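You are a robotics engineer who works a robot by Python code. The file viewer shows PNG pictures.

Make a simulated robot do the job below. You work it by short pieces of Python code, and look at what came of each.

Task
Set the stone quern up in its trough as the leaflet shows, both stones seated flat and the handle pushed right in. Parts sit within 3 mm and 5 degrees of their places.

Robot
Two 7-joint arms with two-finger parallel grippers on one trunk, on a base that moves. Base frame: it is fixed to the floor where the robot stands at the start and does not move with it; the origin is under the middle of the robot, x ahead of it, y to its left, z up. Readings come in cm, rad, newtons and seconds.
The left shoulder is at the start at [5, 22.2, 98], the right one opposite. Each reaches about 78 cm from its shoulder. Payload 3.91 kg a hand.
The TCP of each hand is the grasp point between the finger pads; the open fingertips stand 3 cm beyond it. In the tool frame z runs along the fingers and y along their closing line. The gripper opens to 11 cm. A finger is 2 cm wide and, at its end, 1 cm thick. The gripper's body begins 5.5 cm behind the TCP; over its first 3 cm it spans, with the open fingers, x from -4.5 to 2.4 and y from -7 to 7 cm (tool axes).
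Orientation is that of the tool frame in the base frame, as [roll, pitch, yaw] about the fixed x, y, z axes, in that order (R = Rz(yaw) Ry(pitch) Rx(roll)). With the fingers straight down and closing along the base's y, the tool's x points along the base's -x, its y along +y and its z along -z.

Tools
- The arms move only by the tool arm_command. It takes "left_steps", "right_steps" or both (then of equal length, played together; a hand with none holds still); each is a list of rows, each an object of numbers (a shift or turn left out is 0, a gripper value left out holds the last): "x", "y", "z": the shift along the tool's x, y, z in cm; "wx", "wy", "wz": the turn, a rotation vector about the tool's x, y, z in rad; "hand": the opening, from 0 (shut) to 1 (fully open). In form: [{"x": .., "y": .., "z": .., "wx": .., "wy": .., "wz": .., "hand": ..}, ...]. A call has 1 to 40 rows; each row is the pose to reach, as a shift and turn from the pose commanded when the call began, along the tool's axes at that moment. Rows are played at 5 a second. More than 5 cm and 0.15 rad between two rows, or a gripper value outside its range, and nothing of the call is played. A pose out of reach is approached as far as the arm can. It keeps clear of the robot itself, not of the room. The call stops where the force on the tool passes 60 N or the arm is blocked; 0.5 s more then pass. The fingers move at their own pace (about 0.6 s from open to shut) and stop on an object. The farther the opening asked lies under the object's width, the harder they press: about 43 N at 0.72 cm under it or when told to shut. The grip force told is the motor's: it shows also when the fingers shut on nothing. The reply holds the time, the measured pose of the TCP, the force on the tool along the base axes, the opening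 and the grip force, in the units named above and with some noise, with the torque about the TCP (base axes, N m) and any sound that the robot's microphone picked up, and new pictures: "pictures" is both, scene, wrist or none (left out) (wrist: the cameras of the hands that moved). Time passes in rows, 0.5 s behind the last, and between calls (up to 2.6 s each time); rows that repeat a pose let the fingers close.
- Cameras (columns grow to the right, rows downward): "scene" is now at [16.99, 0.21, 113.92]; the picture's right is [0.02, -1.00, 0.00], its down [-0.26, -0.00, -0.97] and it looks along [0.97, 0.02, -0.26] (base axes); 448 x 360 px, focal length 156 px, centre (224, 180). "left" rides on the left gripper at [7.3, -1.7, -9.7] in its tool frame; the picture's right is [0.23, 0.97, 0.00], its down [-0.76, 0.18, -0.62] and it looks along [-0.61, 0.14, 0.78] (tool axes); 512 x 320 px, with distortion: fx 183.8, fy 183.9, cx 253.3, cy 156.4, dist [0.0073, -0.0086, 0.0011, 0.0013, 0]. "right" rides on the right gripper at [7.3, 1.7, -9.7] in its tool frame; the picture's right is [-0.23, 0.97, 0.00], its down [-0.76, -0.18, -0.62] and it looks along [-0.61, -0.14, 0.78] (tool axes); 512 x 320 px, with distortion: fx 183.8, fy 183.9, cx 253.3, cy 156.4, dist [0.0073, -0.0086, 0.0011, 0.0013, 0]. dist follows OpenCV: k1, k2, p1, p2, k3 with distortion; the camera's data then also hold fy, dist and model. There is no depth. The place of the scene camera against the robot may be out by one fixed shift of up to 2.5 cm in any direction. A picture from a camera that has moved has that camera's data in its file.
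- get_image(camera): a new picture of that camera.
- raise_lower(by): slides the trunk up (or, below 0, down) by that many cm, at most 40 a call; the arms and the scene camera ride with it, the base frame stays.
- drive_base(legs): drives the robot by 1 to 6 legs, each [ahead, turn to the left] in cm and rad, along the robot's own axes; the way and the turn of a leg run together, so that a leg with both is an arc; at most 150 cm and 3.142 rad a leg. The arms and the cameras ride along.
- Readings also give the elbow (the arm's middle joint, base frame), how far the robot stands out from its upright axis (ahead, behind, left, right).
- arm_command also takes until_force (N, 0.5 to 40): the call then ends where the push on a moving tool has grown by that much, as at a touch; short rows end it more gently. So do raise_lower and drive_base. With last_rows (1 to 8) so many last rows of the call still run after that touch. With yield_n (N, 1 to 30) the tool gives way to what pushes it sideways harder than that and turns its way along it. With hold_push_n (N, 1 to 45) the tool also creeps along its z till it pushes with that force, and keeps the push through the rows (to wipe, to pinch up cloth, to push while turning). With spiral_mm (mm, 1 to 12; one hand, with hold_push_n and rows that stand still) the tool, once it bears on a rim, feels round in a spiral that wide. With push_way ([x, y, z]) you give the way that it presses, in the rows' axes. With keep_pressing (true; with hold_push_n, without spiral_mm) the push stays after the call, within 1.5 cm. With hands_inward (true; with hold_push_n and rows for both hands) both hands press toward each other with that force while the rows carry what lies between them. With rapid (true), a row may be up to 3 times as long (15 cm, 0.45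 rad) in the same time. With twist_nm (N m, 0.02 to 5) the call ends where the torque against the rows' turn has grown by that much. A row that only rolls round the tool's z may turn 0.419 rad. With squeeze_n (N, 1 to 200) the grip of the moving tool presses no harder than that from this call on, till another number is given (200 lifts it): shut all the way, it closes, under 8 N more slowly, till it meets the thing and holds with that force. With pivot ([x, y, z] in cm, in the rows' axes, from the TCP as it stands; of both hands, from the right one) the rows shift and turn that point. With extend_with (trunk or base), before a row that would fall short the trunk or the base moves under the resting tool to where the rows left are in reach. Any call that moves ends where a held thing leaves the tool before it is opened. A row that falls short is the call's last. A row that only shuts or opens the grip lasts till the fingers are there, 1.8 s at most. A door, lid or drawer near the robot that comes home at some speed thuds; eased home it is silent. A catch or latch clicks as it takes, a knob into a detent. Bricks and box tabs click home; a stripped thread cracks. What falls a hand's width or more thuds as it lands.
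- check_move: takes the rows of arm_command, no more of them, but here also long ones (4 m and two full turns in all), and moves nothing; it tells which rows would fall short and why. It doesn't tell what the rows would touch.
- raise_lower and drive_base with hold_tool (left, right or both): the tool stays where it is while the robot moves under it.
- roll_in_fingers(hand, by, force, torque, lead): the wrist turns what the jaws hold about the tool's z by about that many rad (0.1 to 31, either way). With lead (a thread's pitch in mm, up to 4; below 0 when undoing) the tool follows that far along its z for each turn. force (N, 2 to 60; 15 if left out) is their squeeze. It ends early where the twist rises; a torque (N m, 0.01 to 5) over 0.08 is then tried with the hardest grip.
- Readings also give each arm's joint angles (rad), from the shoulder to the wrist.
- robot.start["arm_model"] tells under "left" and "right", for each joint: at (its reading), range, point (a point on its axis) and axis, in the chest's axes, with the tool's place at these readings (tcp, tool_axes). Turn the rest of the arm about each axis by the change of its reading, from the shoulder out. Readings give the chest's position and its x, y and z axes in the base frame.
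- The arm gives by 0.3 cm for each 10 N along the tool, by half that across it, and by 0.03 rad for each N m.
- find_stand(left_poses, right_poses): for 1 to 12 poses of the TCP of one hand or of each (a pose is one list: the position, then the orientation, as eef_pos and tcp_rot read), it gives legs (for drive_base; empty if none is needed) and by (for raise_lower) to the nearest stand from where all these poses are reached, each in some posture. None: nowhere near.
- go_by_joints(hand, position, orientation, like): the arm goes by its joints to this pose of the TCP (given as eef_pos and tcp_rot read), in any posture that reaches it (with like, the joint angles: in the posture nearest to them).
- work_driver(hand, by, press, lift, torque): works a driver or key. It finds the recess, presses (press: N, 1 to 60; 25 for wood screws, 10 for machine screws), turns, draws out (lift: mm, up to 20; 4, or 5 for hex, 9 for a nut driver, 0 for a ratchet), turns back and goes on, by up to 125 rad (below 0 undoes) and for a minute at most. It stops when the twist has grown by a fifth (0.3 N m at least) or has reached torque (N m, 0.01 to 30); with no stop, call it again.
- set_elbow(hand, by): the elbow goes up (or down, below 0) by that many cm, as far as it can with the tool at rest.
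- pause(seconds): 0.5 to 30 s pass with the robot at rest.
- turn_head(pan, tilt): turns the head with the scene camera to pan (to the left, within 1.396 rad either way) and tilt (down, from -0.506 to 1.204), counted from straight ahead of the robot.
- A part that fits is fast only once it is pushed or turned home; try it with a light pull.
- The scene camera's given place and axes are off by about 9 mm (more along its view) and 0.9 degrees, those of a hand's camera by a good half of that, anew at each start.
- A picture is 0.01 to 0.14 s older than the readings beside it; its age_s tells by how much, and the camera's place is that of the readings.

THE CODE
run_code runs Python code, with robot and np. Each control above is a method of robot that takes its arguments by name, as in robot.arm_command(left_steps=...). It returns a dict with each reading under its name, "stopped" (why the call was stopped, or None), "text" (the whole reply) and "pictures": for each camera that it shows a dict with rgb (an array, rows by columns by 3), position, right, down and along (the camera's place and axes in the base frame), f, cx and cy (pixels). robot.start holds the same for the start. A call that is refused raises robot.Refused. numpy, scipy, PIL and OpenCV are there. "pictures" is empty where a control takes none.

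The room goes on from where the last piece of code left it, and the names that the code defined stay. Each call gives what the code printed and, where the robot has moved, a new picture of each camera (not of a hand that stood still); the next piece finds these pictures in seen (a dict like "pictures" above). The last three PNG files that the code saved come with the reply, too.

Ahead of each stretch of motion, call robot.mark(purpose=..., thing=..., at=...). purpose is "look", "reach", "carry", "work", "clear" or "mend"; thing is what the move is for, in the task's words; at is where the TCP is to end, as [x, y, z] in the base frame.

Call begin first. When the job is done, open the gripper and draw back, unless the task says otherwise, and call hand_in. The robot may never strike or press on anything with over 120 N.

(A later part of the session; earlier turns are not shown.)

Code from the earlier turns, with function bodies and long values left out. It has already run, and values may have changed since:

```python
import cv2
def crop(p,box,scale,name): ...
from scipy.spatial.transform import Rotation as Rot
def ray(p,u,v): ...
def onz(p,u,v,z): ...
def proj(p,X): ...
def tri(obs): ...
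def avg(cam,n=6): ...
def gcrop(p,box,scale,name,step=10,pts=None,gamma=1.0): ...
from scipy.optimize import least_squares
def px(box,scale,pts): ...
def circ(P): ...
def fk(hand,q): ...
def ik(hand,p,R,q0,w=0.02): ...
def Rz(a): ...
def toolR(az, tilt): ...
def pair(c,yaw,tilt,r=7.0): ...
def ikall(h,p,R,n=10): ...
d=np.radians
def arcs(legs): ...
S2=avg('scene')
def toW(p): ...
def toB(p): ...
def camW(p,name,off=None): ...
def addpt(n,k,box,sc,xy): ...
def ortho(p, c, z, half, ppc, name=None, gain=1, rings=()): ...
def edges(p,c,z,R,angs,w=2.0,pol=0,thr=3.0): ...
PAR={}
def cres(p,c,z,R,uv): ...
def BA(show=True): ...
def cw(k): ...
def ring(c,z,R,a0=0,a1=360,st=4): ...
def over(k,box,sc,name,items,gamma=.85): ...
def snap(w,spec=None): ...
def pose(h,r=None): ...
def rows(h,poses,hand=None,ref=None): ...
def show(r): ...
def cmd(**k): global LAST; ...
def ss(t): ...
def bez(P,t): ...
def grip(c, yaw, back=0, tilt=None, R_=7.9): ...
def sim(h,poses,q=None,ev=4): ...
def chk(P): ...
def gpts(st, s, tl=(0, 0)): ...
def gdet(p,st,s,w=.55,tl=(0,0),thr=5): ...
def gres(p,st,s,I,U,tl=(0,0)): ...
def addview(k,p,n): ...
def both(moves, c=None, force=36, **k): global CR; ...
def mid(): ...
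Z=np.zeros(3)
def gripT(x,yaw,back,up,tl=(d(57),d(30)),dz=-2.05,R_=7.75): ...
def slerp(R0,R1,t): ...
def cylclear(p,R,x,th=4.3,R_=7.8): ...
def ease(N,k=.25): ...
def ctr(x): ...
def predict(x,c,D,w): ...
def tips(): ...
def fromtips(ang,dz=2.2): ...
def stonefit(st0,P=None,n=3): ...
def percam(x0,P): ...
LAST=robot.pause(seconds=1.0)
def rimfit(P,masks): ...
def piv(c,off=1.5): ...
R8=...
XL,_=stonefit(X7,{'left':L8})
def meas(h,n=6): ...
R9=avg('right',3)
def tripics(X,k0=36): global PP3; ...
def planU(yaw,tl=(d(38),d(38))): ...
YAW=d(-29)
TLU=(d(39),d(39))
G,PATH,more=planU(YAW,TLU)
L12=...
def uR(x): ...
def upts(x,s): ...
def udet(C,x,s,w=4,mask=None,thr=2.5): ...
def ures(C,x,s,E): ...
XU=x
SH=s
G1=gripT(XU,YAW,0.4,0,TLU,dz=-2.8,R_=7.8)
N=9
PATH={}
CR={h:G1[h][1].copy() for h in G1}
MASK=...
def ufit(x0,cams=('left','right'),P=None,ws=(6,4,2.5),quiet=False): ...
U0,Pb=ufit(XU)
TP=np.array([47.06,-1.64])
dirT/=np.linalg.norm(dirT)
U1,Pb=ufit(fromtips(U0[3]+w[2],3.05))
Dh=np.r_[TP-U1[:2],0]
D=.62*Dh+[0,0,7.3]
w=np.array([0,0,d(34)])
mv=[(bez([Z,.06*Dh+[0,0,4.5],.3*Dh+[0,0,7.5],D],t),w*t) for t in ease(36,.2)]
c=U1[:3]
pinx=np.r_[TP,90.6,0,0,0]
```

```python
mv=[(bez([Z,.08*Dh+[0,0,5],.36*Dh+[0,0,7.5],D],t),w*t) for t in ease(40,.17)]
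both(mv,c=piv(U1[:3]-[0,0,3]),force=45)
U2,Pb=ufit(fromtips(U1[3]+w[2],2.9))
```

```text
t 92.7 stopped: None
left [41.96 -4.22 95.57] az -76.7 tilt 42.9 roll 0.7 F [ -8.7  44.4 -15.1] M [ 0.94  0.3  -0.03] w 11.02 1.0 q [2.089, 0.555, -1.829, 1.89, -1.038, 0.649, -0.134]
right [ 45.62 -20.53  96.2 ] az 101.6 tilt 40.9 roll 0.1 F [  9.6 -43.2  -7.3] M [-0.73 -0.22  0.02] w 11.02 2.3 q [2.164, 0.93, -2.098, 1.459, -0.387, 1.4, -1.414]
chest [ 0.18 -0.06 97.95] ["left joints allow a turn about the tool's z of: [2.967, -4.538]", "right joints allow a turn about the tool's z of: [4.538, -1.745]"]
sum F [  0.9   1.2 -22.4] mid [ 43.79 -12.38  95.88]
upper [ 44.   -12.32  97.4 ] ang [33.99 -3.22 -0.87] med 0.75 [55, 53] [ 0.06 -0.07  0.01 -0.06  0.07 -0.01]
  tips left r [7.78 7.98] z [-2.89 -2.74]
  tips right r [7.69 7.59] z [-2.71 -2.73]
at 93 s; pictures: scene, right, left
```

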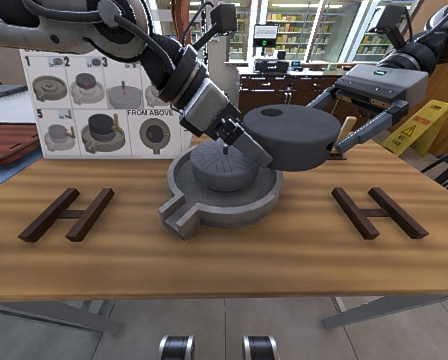

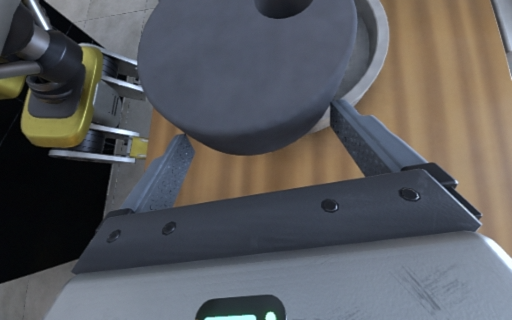

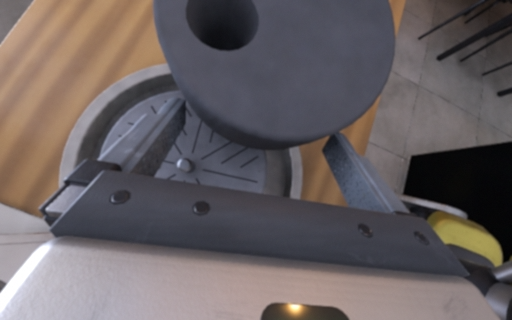

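```python
D=np.r_[TP,96.9]-U2[:3];da=d(55.5)-U2[3];wt=-.7*np.array([U2[4],U2[5],0])
mv=[(D*[t,t,t**4],(Rot.from_rotvec([0,0,da*t])*Rot.from_rotvec(wt*min(1,2.5*t))).as_rotvec()) for t in ease(28,.2)]
both(mv,c=piv(U2[:3]-[0,0,3]),force=45)
U3,Pb=ufit(fromtips(d(55.5),2.8))
S13=avg('scene');Pb['scene']=S13
def uover(P,x,boxes={'left':(60,0,440,200),'right':(70,0,450,200),'scene':(160,80,290,220)}):
    for (h,b),f in zip(boxes.items(),('a.png','b.png','c.png')):
        C=camW(P[h],h);A,F=upts(x,SH);U=proj(C,A);hull=cv2.convexHull(U.astype(np.float32))[:,0]
        gcrop(P[h],b,4 if h!='scene' else 8,f,20,np.r_[hull[::2],proj(C,F[::5]),proj(C,ring(PAR['T'],*PAR['rim_i'])),proj(C,ring(PAR['T'],*PAR['rim_o']))],.7)
uover(Pb,U3)
```

```text
t 98.5 stopped: None
left [42.32  4.99 95.16] az -55.4 tilt 45.5 roll 0.6 F [-23.6  37.  -14. ] M [ 0.81  0.58 -0.01] w 11.02 0.7 q [2.358, 0.759, -2.077, 2.121, -1.285, 0.616, 0.335]
right [51.5  -8.95 95.76] az 122.8 tilt 39.2 roll 0.0 F [ 24.  -36.9  -7.3] M [-0.59 -0.44  0.12] w 11.02 2.1 q [1.888, 0.367, -1.932, 0.826, -0.307, 1.714, -1.653]
chest [ 0.18 -0.05 98.06] ["left joints allow a turn about the tool's z of: [3.316, -3.491]", "right joints allow a turn about the tool's z of: [4.887, -1.571]"]
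sum F [  0.4   0.1 -21.3] mid [46.91 -1.98 95.46]
upper [46.99 -1.77 97.06] ang [54.98 -3.07 -2.16] med 0.81 [50, 53] [ 0.04 -0.07  0.01 -0.04  0.07 -0.01]
  tips left r [7.84 7.87] z [-3.03 -2.92]
  tips right r [7.75 7.59] z [-2.76 -2.78]
at 99 s; pictures: scene, right, left, a.png, b.png, c.png
```

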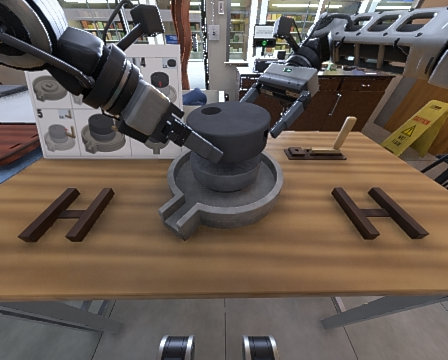

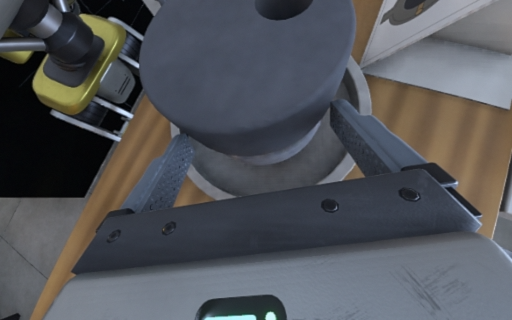

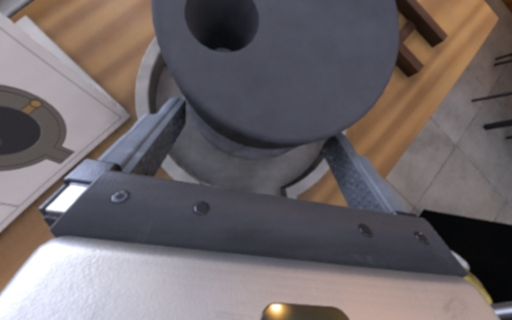

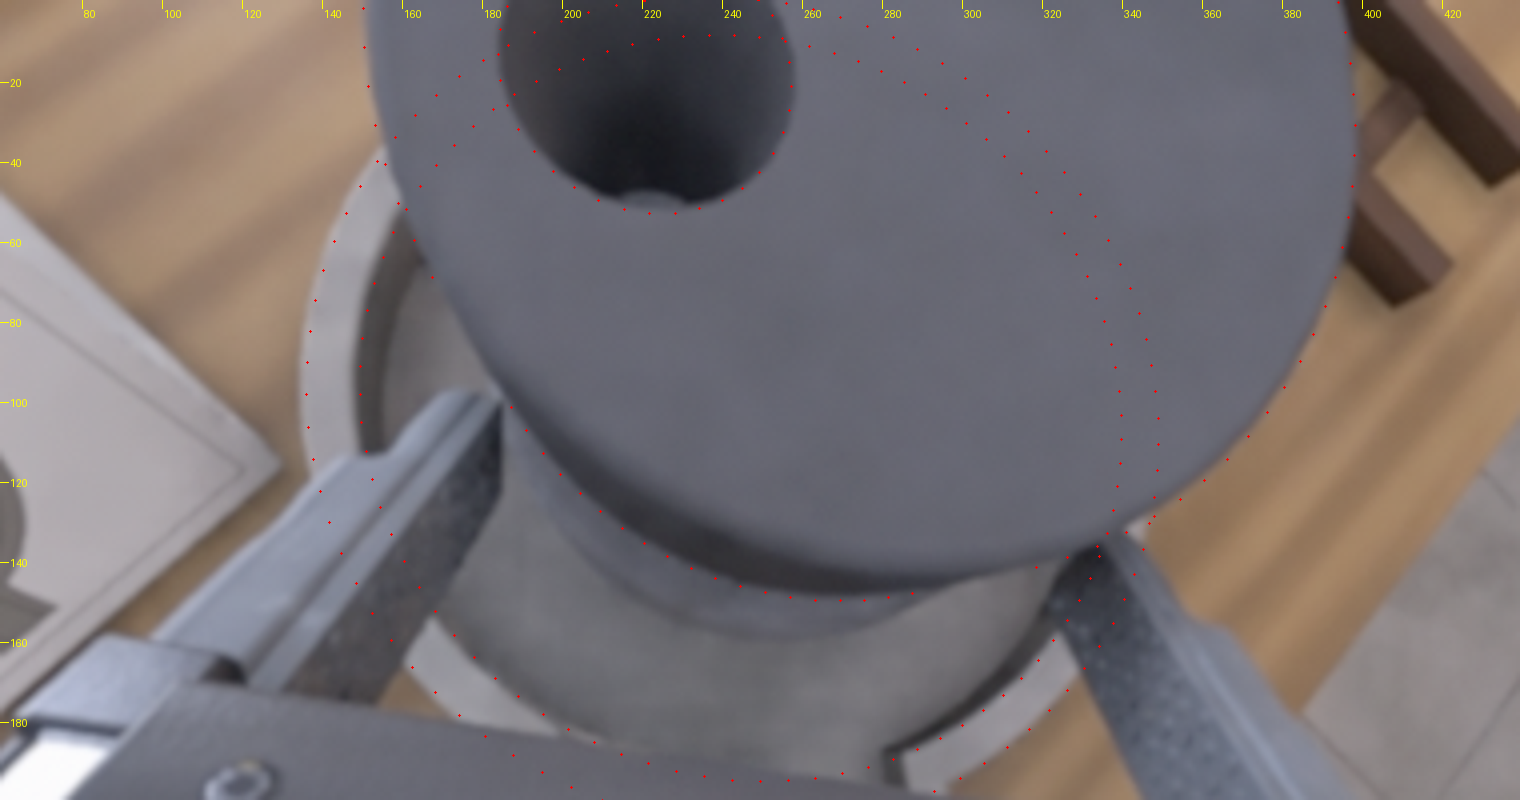

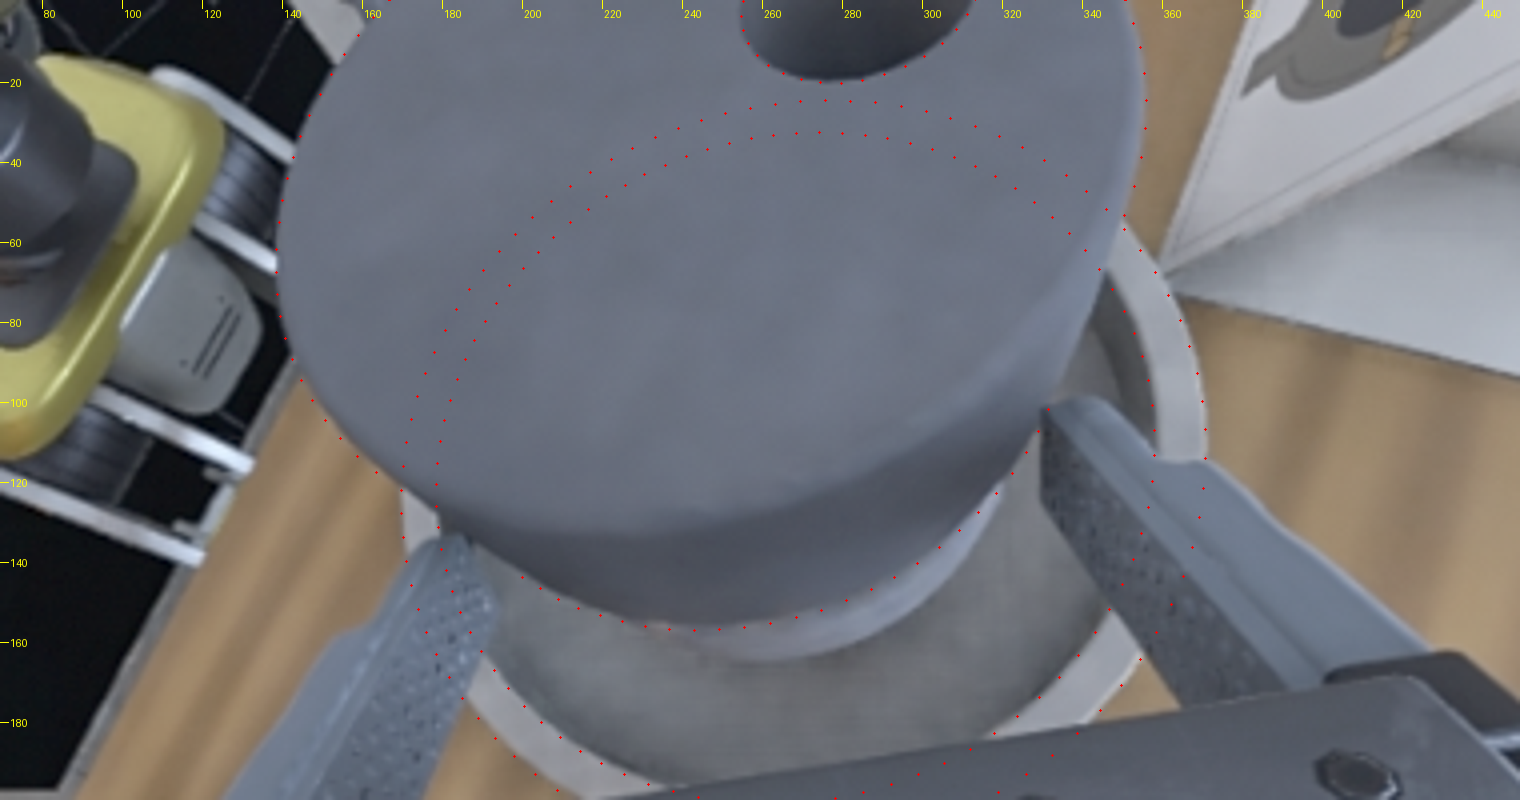

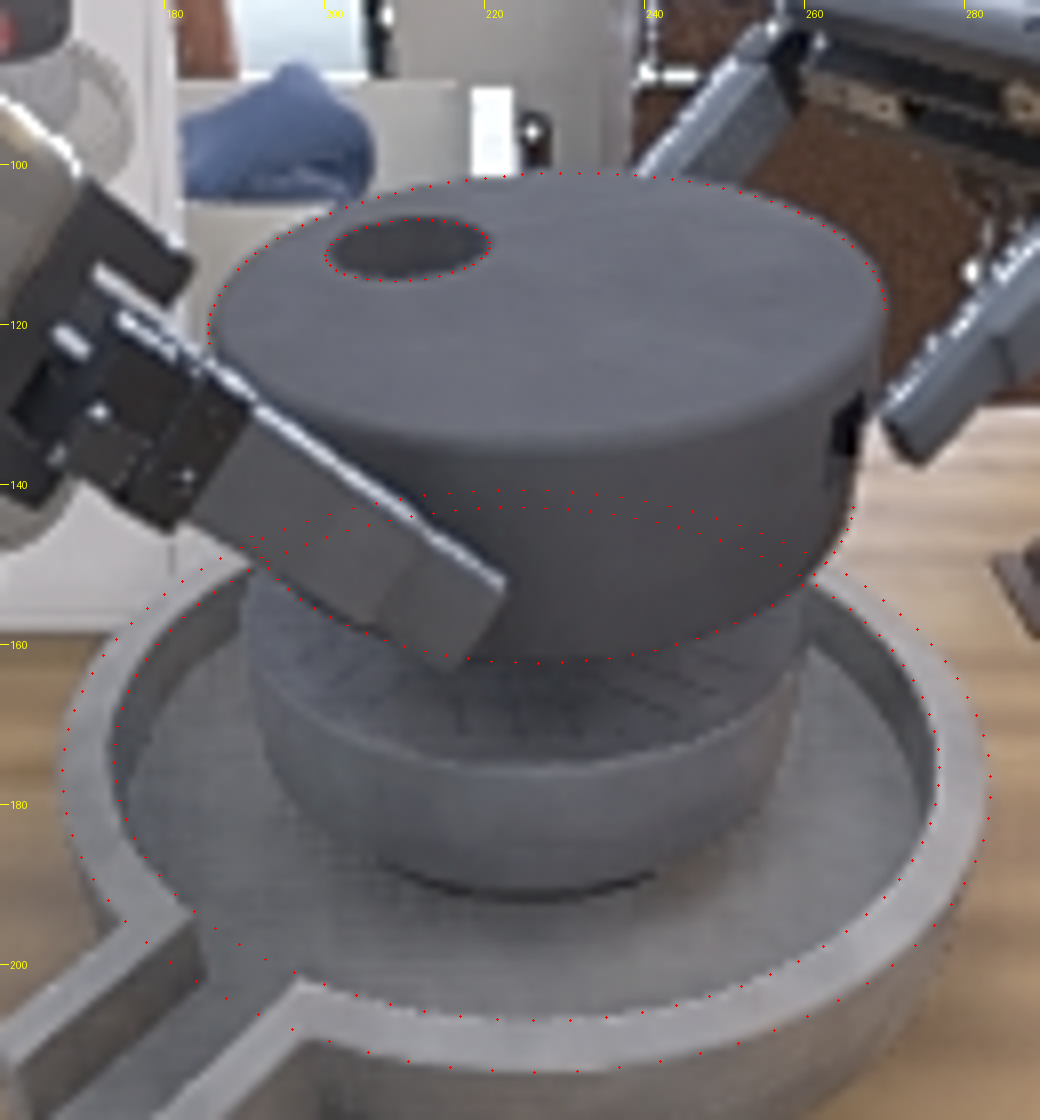

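```python
RM={'left':lambda u,v:((u<156)&(v>50)&(v<108))|((u>165)&(u<275)&(v>160)&(v<172+(u-165)*.15))|((u>292)&(u<324)&(v>160)&(v<192)),'right':lambda u,v:((u>352)&(v>65)&(v<110))|((u>198)&(u<240)&(v>165)&(v<195))|((u>315)&(u<345)&(v>158)&(v<180)),'scene':lambda u,v:((u>203)&(v>158))|((u<182)&(v>158)&(v<188))}
def rel(P,x):
    # stone bottom centre relative to trough, per camera
    TT=rimfit(P,RM);out=[]
    for h in P:
        C=camW(P[h],h);m=MASK[h] if h!='scene' else (lambda u,v:not(u<224 and v>122))
        E=udet(C,x,SH,3.5,m)
        r=least_squares(lambda v:np.r_[ures(C,np.r_[v[:3],x[3],v[3:]],SH,E)/.3,(v[2]-x[2])/.08,(v[3:]-x[4:])/.005],np.r_[x[:3],x[4:]],loss='cauchy');y=np.r_[r.x[:3],x[3],r.x[3:]]
        b=y[:3]-SH[1]*uR(y)[:,2];out.append(b[:2]-TT[h]);print('  ',h,'bottom - trough',out[-1].round(2),'z',b[2].round(2),'tilt',np.degrees(y[4:]).round(1))
    return np.array(out)
rel(Pb,U3)
w=np.array([-.85*U3[4],-.85*U3[5],d(55.5)-U3[3]]);D=np.array([.07,.1,-.5])
both([(D*t,w*t) for t in ease(7)],c=piv(U3[:3]),force=45)
U4,Pb=ufit(fromtips(d(55.5),2.85));Pb['scene']=avg('scene',4);e=rel(Pb,U4)
```

```text
rim left [47.15 -1.5 ] 39 0.14
 rim right [47.08 -1.51] 34 0.19
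 rim scene [47.06 -1.5 ] 117 0.41
   left bottom - trough [ 0.1  -0.62] z 91.65 tilt [-3.1 -2.7]
   right bottom - trough [ 0.07 -0.47] z 91.59 tilt [-2.9 -2.1]
   scene bottom - trough [ 0.22 -0.57] z 91.65 tilt [-3.1 -2.3]
t 100.2 stopped: None
left [42.22  5.09 95.23] az -54.7 tilt 48.5 roll 0.5 F [-24.4  36.7  -4.3] M [ 0.81  0.68 -0.07] w 11.02 1.1 q [2.367, 0.735, -2.068, 2.098, -1.25, 0.672, 0.332]
right [51.71 -8.74 94.58] az 123.7 tilt 36.0 roll -0.1 F [ 24.5 -37.6 -10.3] M [-0.56 -0.51  0.16] w 11.02 1.8 q [1.84, 0.354, -1.913, 0.785, -0.286, 1.735, -1.681]
chest [ 0.16 -0.06 98.06] ["left joints allow a turn about the tool's z of: [3.316, -3.316]", "right joints allow a turn about the tool's z of: [4.887, -1.571]"]
sum F [  0.1  -0.9 -14.6] mid [46.96 -1.82 94.9 ]
upper [47.17 -1.82 96.39] ang [56.03  0.48  0.24] med 0.92 [54, 49] [-0.02 -0.09  0.05  0.02  0.09 -0.05]
  tips left r [7.9  7.99] z [-2.85 -2.73]
  tips right r [7.67 7.58] z [-2.7  -2.72]
 rim left [47.15 -1.66] 44 0.19
 rim right [47.12 -1.6 ] 26 0.32
 rim scene [47.07 -1.5 ] 117 0.42
   left bottom - trough [ 0.02 -0.19] z 91.01 tilt [ 0.4 -0.5]
   right bottom - trough [ 0.05 -0.05] z 90.88 tilt [0.9 0.4]
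   scene bottom - trough [ 0.12 -0.2 ] z 91.12 tilt [ 0.4 -0.1]
at 100 s; pictures: scene, right
```

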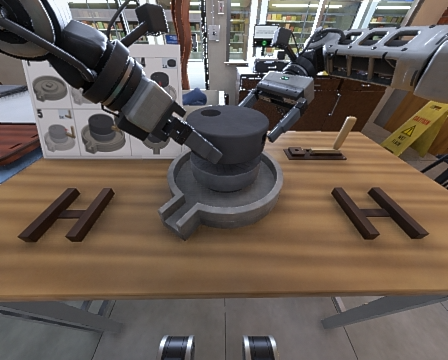

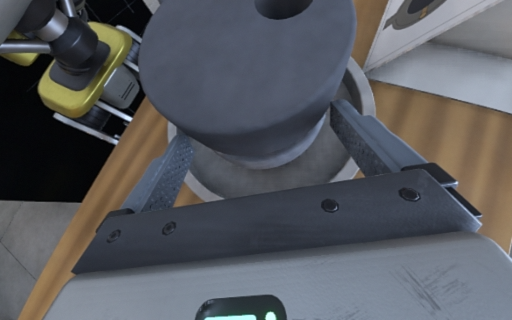

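```python
LAST=robot.pause(seconds=0.5);show(LAST)
print(onz(cw('S12'),*px((180,125),10,[(458,201)])[0],90.55),onz(cw('S12'),*px((180,125),10,[(456,281)])[0],88.7))
uover(Pb,U4)
```

```text
t 100.7 stopped: None
left [42.22  5.11 95.21] az -54.6 tilt 48.5 roll 0.5 F [-25.5  37.9 -11.1] M [ 0.79  0.63 -0.1 ] w 11.02 1.3 q [2.365, 0.737, -2.068, 2.098, -1.248, 0.674, 0.33]
right [51.74 -8.81 94.51] az 123.5 tilt 36.0 roll -0.0 F [ 25.  -38.3 -10.4] M [-0.59 -0.47  0.13] w 11.02 2.6 q [1.84, 0.356, -1.915, 0.792, -0.286, 1.73, -1.679]
chest [ 0.17 -0.05 98.06] []
[47.23434373 -1.51377533 90.55      ] [46.98597786 -1.49916851 88.7       ]
at 101 s; pictures: scene, a.png, b.png, c.png
```

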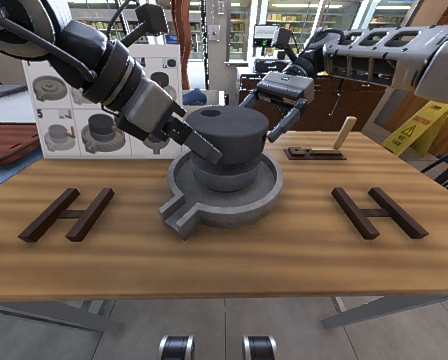

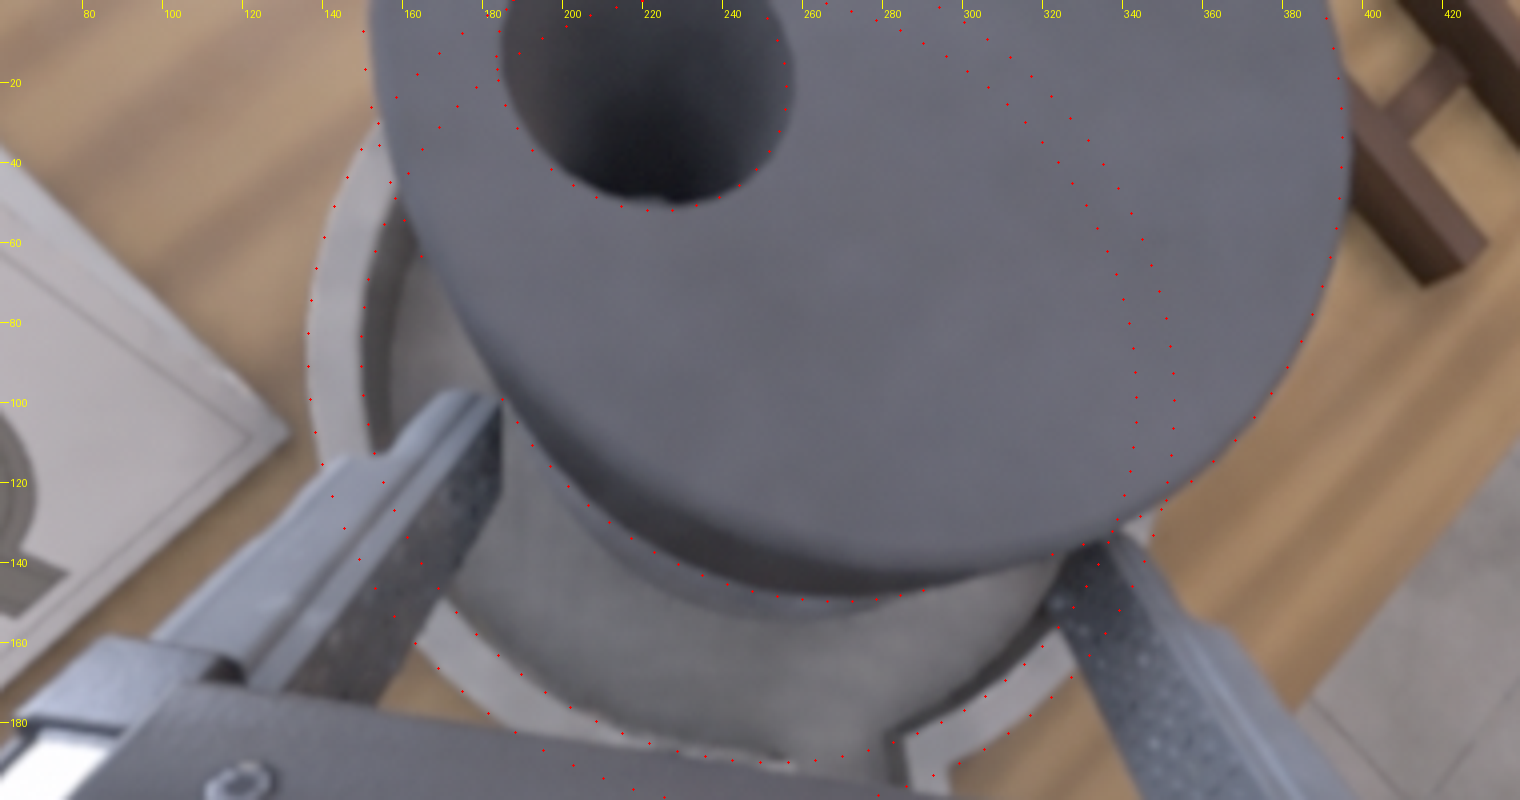

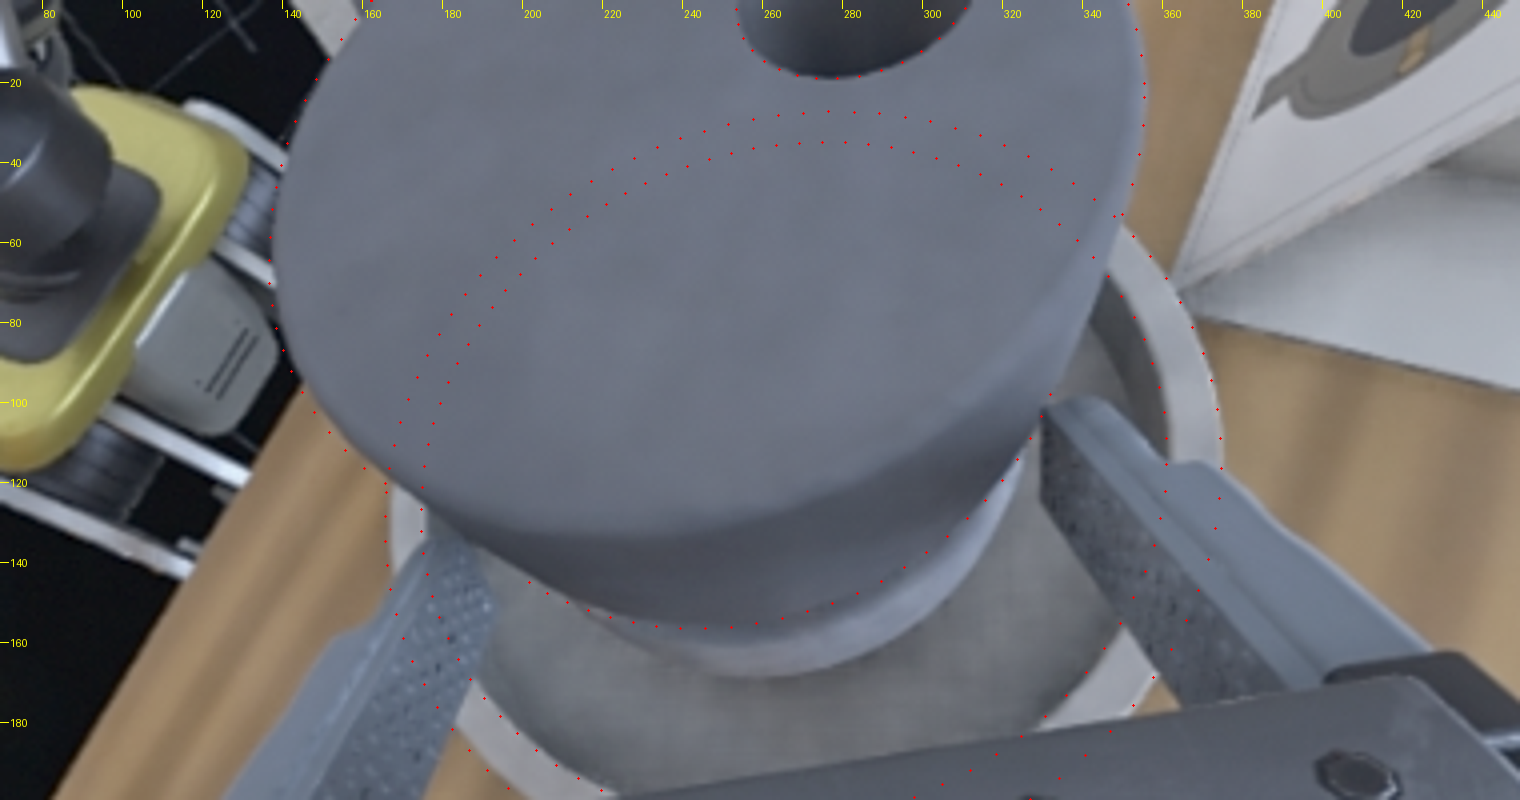

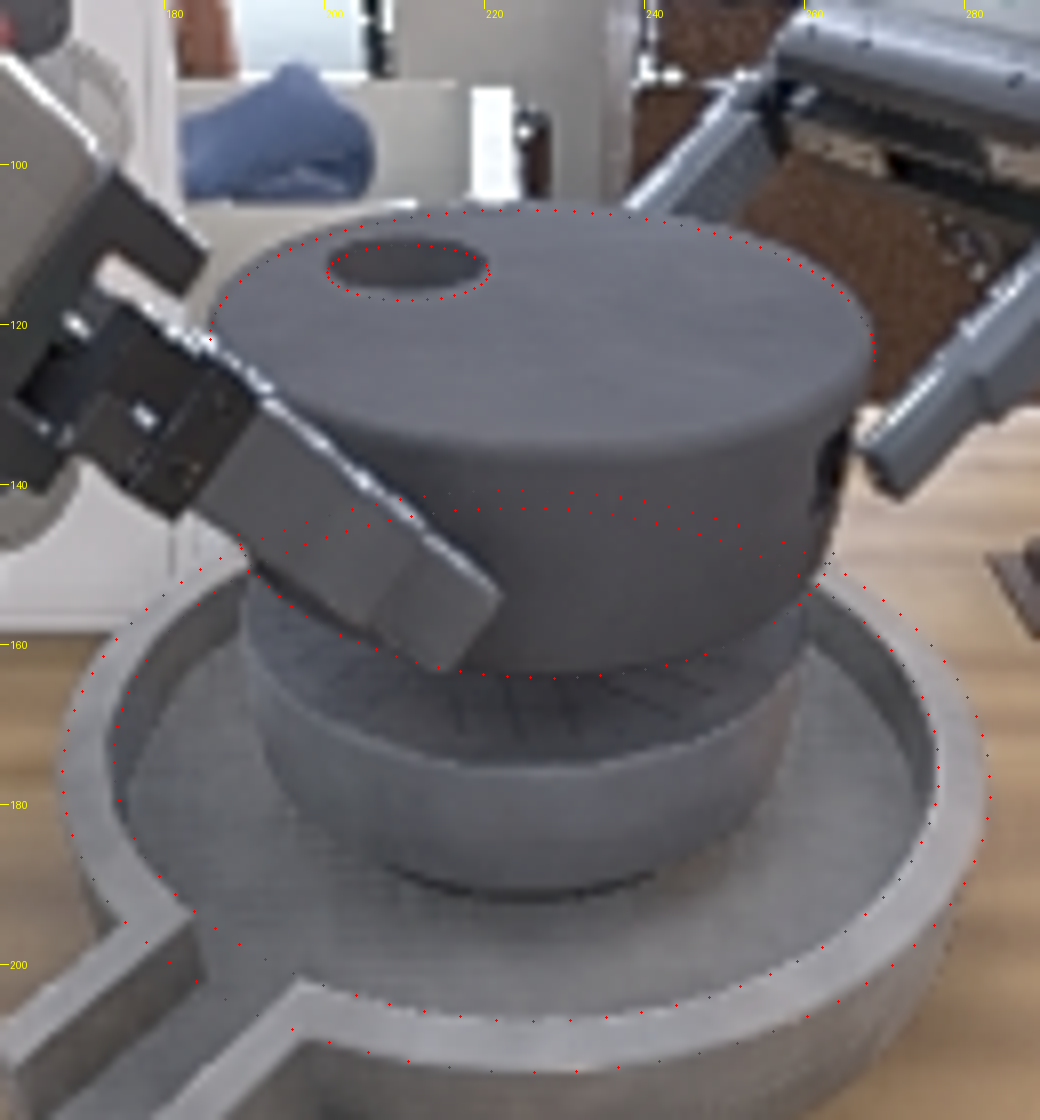

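```python
D=np.array([-.09,.17,-1.4]);w=d([-.3,0,-.3])
both([(D*[min(1,4*t),min(1,4*t),t],w*min(1,4*t)) for t in ease(8)],c=piv(U4[:3]-[0,0,5.4]),force=45)
U5,Pb=ufit(fromtips(d(55.5),2.85));Pb['scene']=avg('scene',4)
RM['left']=lambda u,v:((u<154)&(v>50)&(v<108))|((u>160)&(u<275)&(v>160)&(v<172+(u-165)*.12))
e=rel(Pb,U5)
```

```text
t 102.7 stopped: None
left [42.17  5.23 93.7 ] az -55.2 tilt 48.4 roll 0.6 F [-24.5  37.3  -5.2] M [ 0.85  0.55 -0.07] w 11.02 0.6 q [2.344, 0.744, -2.093, 2.117, -1.29, 0.642, 0.337]
right [51.7  -8.76 93.39] az 123.1 tilt 36.4 roll -0.2 F [ 25.8 -37.6  -9.9] M [-0.66 -0.41  0.12] w 11.02 2.2 q [1.826, 0.372, -1.916, 0.831, -0.298, 1.691, -1.682]
chest [ 0.17 -0.05 98.06] ["left joints allow a turn about the tool's z of: [3.316, -3.316]", "right joints allow a turn about the tool's z of: [4.887, -1.571]"]
sum F [  1.2  -0.3 -15.1] mid [46.94 -1.76 93.54]
upper [47.01 -1.65 95.02] ang [56.94  0.36  0.45] med 0.89 [52, 50] [ 0.04 -0.05  0.02 -0.04  0.05 -0.02]
  tips left r [7.85 7.91] z [-2.99 -2.91]
  tips right r [7.76 7.85] z [-2.55 -2.55]
 rim left [47.03 -1.61] 26 0.15
 rim right [46.98 -1.62] 26 0.29
 rim scene [47.08 -1.49] 117 0.42
   left bottom - trough [ 0.02 -0.06] z 89.62 tilt [ 0.2 -0.2]
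   right bottom - trough [-0.07  0.05] z 89.51 tilt [0.  0.4]
   scene bottom - trough [ 0.26 -0.09] z 89.68 tilt [-0.3  0.3]
at 103 s; pictures: scene, right, left
```

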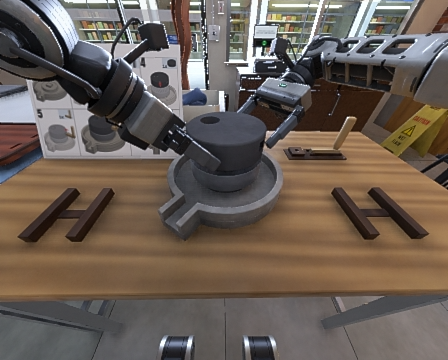

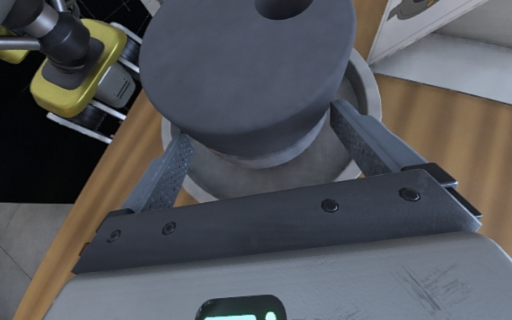

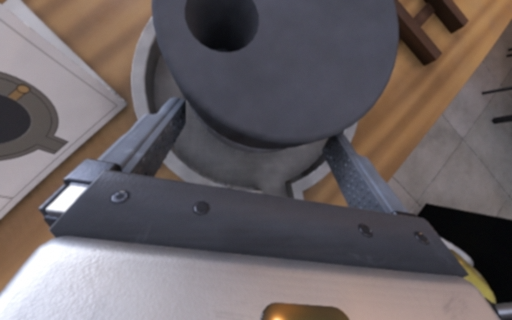

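```python
D=np.array([0,0,-1.45]);w=d([0,0,-.6])
both([(D*t,w*t) for t in list(ease(6))+[1]],c=piv(U5[:3]-[0,0,5.4]),force=42)
U6,Pb=ufit(fromtips(d(55.5),2.85));Pb['scene']=avg('scene',4);e=rel(Pb,U6)
```

```text
t 104.3 stopped: None
left [42.34  5.32 92.67] az -55.4 tilt 47.4 roll 0.9 F [-22.6  35.7   0.2] M [ 0.54  0.59 -0.02] w 11.02 0.1 q [2.32, 0.754, -2.112, 2.133, -1.333, 0.599, 0.347]
right [51.46 -8.74 92.15] az 122.5 tilt 35.5 roll -0.5 F [ 25.7 -35.8  -2.4] M [-0.54  0.    0.15] w 11.02 1.5 q [1.801, 0.384, -1.913, 0.846, -0.302, 1.672, -1.688]
chest [ 0.13 -0.05 98.08] ["left joints allow a turn about the tool's z of: [3.316, -3.316]", "right joints allow a turn about the tool's z of: [4.887, -1.396]"]
sum F [ 3.  -0.1 -2.2] mid [46.9  -1.71 92.41]
upper [46.98 -1.6  93.95] ang [54.12 -0.29  0.05] med 0.84 [55, 52] [ 0.02 -0.09 -0.01 -0.02  0.09  0.01]
  tips left r [7.9  7.76] z [-2.86 -2.72]
  tips right r [7.76 7.65] z [-2.72 -2.77]
 rim left [47.06 -1.64] 25 0.21
 rim right [47.04 -1.58] 22 0.27
 rim scene [47.07 -1.5 ] 114 0.21
   left bottom - trough [-0.05 -0.08] z 88.47 tilt [-0.3 -0.2]
   right bottom - trough [-0.08  0.07] z 88.49 tilt [-0.2  0.2]
   scene bottom - trough [ 0.11 -0.05] z 88.51 tilt [-0.4 -0.9]
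at 104 s; pictures: scene, right, left
```

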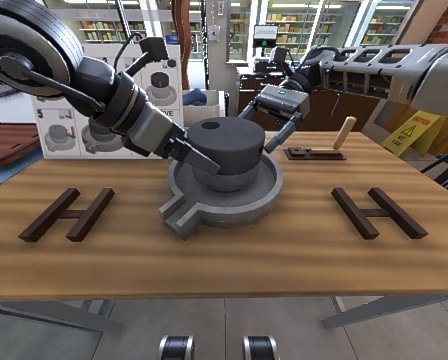

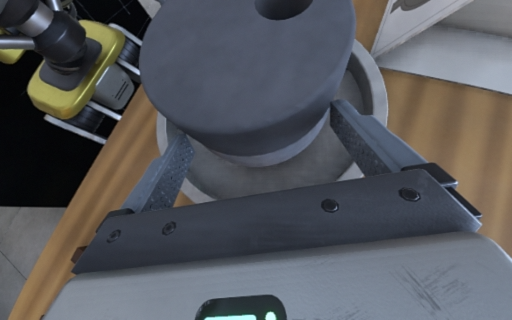

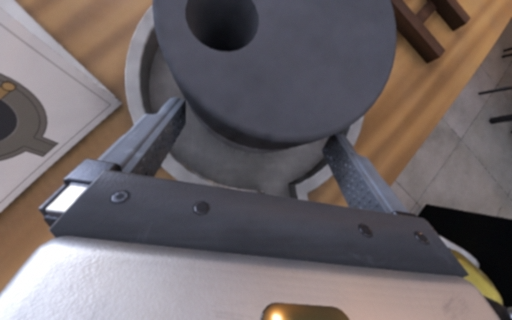

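```python
addview('R9',R9,'right')
def hpts(h):
    # h: post x,y, bar centre z, yaw ; dims
    w=HD['w']/2;L=HD['L'];P=[]
    for s in np.arange(-HD['back'],L+.01,(L+HD['back'])/24):
        P+=[[s,a,b] for a in(-w,w) for b in(-w,w)]
    for s in(-HD['back'],L):
        for t in np.linspace(-w,w,6): P+=[[s,t,w],[s,t,-w],[s,w,t],[s,-w,t]]
    for z in(w,HD['top']): P+=list(ring([0,0],z,HD['r'],st=20))
    R=Rot.from_rotvec(np.r_[h[4:6],0] if len(h)>4 else Z).as_matrix()@Rz(h[3])
    return np.array(P)@R.T+h[:3]
HD=dict(w=1.6,L=8.6,back=1.1,top=10.6,r=1.1)
print(tri([(cw('S2'),*px((278,110),14,[(1030,100)])[0]),(cw('R2'),*px((200,132),14,[(218,752)])[0])]))
H0=np.array([60.3,-36.9,81.3,d(90)])
gcrop(L12,(0,60,120,220),7,'a.png',10,proj(cw('L12'),hpts(H0)),.8)
gcrop(R8,(235,115,300,200),12,'b.png',10,proj(cw('R8'),hpts(H0)),.8)
gcrop(S2,(295,108,362,165),15,'c.png',10,proj(cw('S2'),hpts(H0)),.8)
```

```text
(array([ 60.25681758, -36.43004839,  92.10360202]), [0.07502495073839197, 0.0750249507383898])
at 104 s; pictures: a.png, b.png, c.png
```

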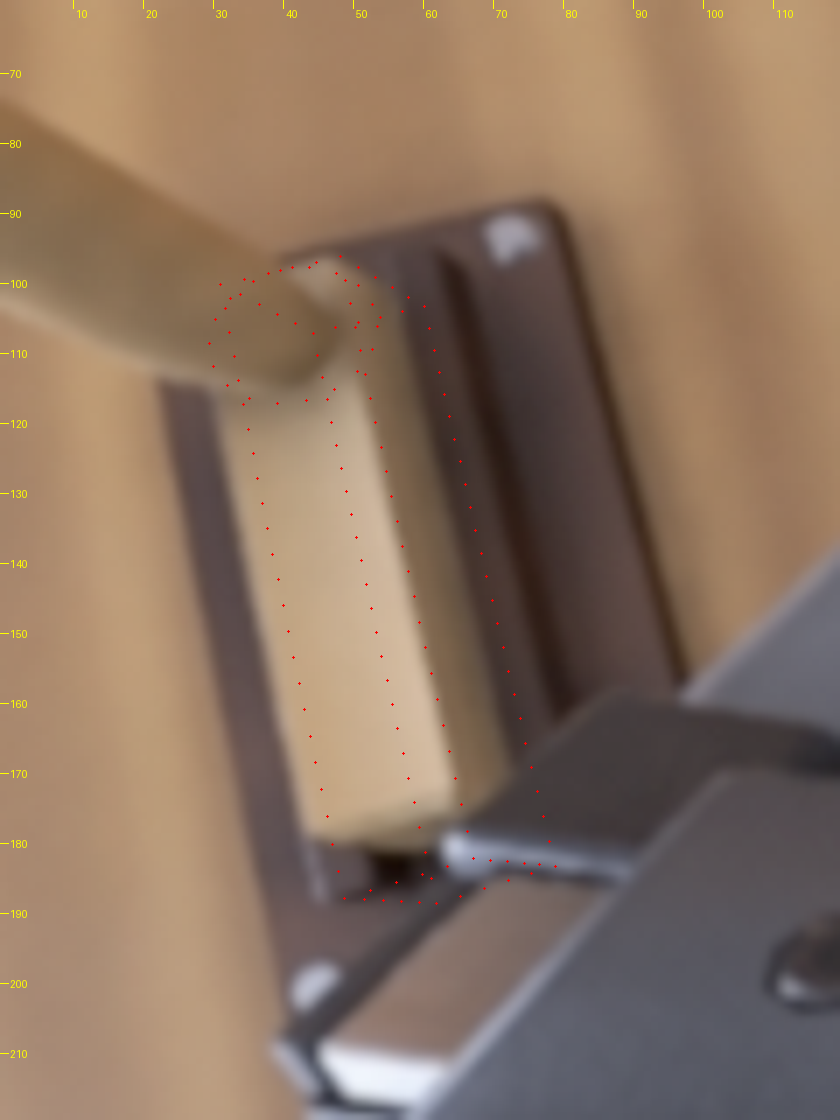

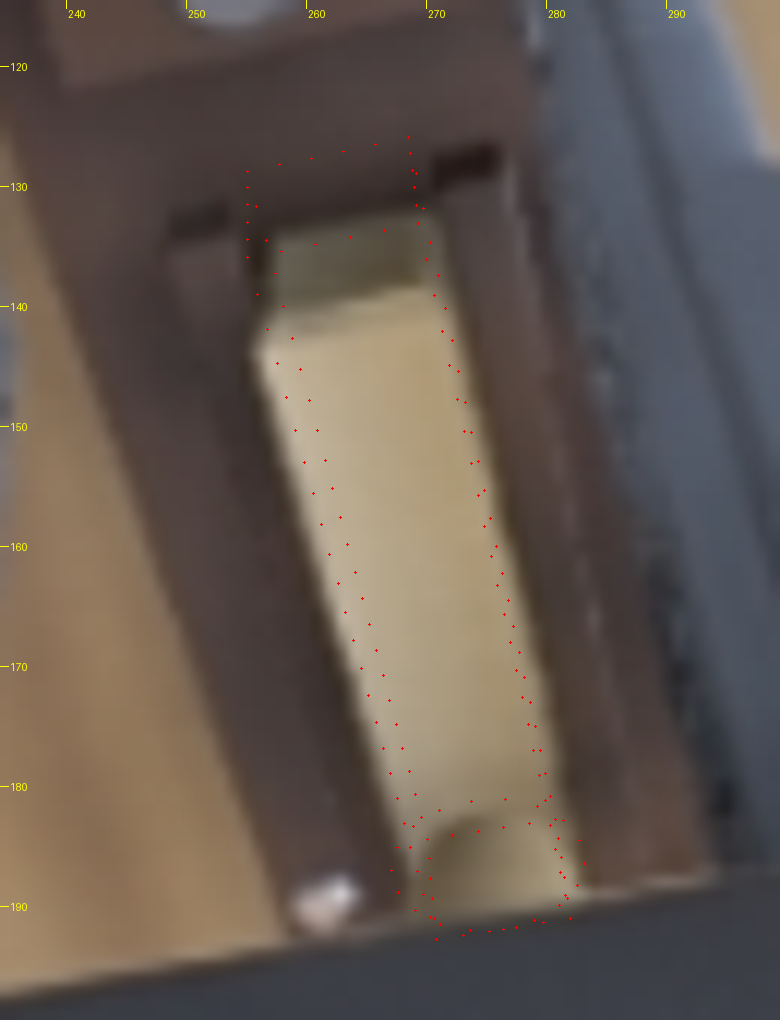

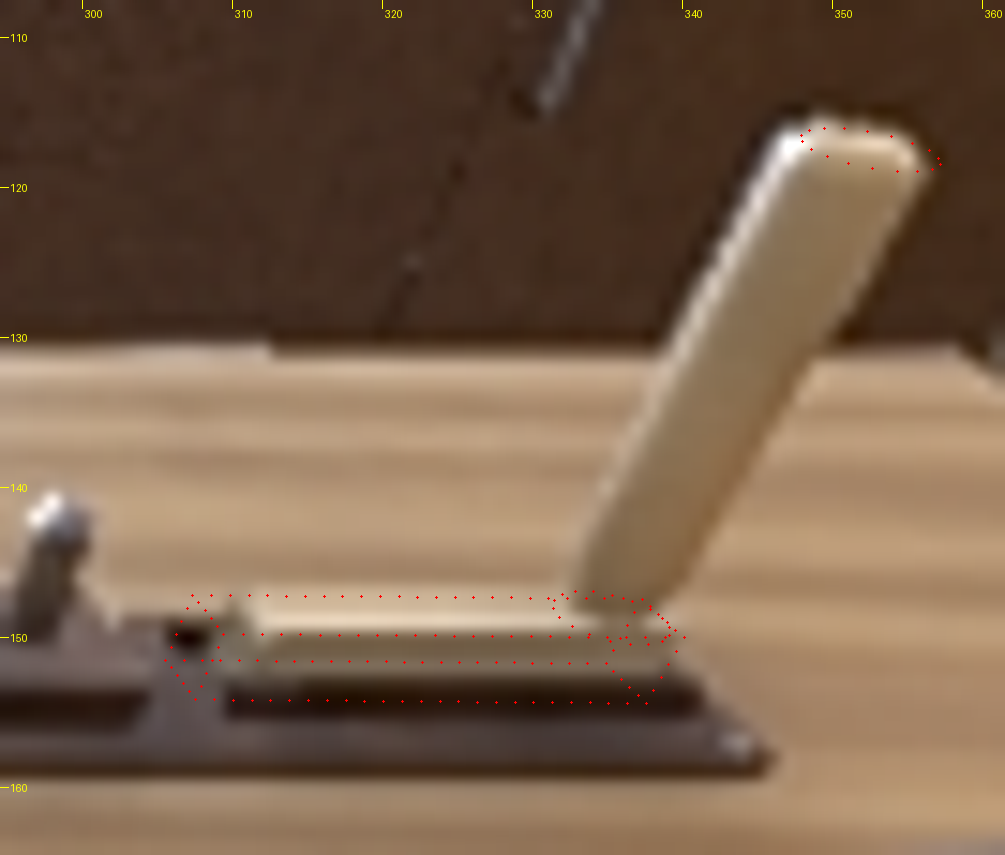

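```python
HD.update(w=1.8,L=7.6,back=1.2,top=10.6);H0=np.array([60.27,-36.55,81.4,d(90)])
a=pose('left')[0]-pose('right')[0];a[2]=0;a/=np.linalg.norm(a)
REF={'left':(pose('left')[0]-1.7*a,CR['left']),'right':(pose('right')[0]+1.4*a,CR['right'])}
RH=toolR(0,d(80));GH=np.array([60.38,-36.55,87.6]);PREH=GH+[-2.2,0,4.0]
pl,pr=REF['left'][0],REF['right'][0];N=22;u=np.arange(1,N+1)/N
az0=np.arctan2(CR['right'][0,1],-CR['right'][1,1]);tl0=np.arctan2(-CR['right'][2,2],CR['right'][2,0]);print(np.degrees([az0,tl0]),CR['right'][2,1])
WL=pl+10*a+[1,1,4]
PATH={'left':[(pl+a*s,CR['left']) for s in(.7,1.7,2.9)]+[(bez([pl+3.6*a,pl+7*a+[0,0,.5],WL],np.sin(min(1,2*t)*np.pi/2)),CR['left']) for t in u],
'right':[(pr-a*s,CR['right']) for s in(.6,1.5,2.7)]+[(bez([pr-3.5*a+[0,0,.3],pr-5*a+[0,-7,3],PREH+[-5,5,7],PREH],t),toolR(az0*(1-ss(min(1,1.1*v))),tl0+(d(80)-tl0)*ss(min(1,1.3*v)))) for t,v in zip(np.sin(u*np.pi/2)**1.2,u)]}
HAND=[1]*9+list(np.linspace(1,.45,10))+[.45]*6
th=d(55.2);eI=np.array([np.cos(th),np.sin(th),0]);RI=Rz(th-np.pi/2)@RH
more=[(GH,RH),(GH+[0,0,2],RH),(GH+[-10,8,10],Rz(d(-15))@RH),(np.r_[TP,98.2]-17*eI,RI),(np.r_[TP,98.2]-10*eI,RI),(np.r_[TP,107]-12*eI,RI)]
print(robot.check_move(left_steps=rows('left',PATH['left']+[PATH['left'][-1]]*6,ref=REF['left']),right_steps=rows('right',PATH['right']+more,ref=REF['right']))['text'])
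q=sim('right',PATH['right']);sim('right',more,q,1);sim('left',PATH['left'],ev=12)
print([round(float(cylclear(p,R,U6,10)),1) for p,R in PATH['right']])
print([round(float(cylclear(p,R,np.r_[H0[:2],92.1,0,0,0],11,1.1)),1) for p,R in PATH['right']+more[:1]])
print(max(Rot.from_matrix(a_[1].T@b[1]).magnitude() for a_,b in zip(PATH['right'],PATH['right'][1:])))
```

```text
[124.13919934  33.72227201] -0.004846814786986224
every row is in reach
right 3 0.0 0.2 [ 1.78  0.36 -1.91  0.69 -0.3   1.8  -1.75] [ 33. -31. 103.]
right 7 0.0 0.46 [ 1.95  0.63 -2.    1.   -0.4   1.55 -1.53] [ 29. -38. 107.]
right 11 0.0 0.34 [ 2.24  0.8  -2.22  1.27 -0.66  1.27 -0.99] [ 23. -43. 111.]
right 15 0.0 0.1 [ 2.37  0.7  -2.47  1.24 -0.82  1.24 -0.39] [ 23. -40. 114.]
right 19 0.0 0.0 [ 2.3   0.59 -2.57  1.07 -0.81  1.28 -0.  ] [ 25. -38. 114.]
right 23 0.0 0.0 [ 2.24  0.59 -2.56  1.01 -0.82  1.27  0.1 ] [ 26. -38. 113.]
right 0 0.0 0.02 [ 2.1   0.54 -2.54  0.9  -0.8   1.22  0.06] [ 28. -37. 110.]
right 1 0.0 0.03 [ 2.12  0.53 -2.54  0.86 -0.8   1.27  0.05] [ 28. -36. 110.]
right 2 0.0 0.0 [ 2.57  0.59 -2.57  1.47 -0.87  1.31  0.69] [ 20. -38. 119.]
right 3 0.0 0.04 [ 2.89  0.36 -2.52  1.96 -0.65  1.19  1.42] [ 14. -32. 125.]
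right 4 0.0 0.12 [ 2.74  0.19 -2.45  1.73 -0.6   1.21  1.43] [ 18. -27. 125.]
right 5 0.0 0.12 [ 2.84  0.23 -2.41  1.56 -0.54  1.47  1.33] [ 15. -28. 126.]
left 11 0.0 0.26 [ 2.45  1.12 -2.09  2.26 -1.18  0.78  0.09] [ 15.  48. 109.]
left 23 0.0 0.26 [ 2.45  1.13 -2.08  2.25 -1.17  0.8   0.08] [ 15.  48. 108.]
[-0.9, -0.3, 0.6, 1.9, 3.0, 4.6, 6.3, 7.6, 8.8, 10.0, 11.1, 12.1, 13.2, 14.3, 15.5, 16.7, 17.8, 19.0, 19.9, 20.3, 20.4, 20.5, 20.7, 20.8, 20.9]
[16.2, 15.4, 14.2, 12.7, 12.0, 11.4, 10.7, 10.0, 9.2, 7.8, 6.5, 6.2, 4.8, 2.3, 0.1, 0.2, -0.3, 1.0, 2.2, 3.0, 3.6, 4.0, 4.3, 4.4, 4.4, 1.0]
0.17657665862350672
at 104 s; pictures: scene
```

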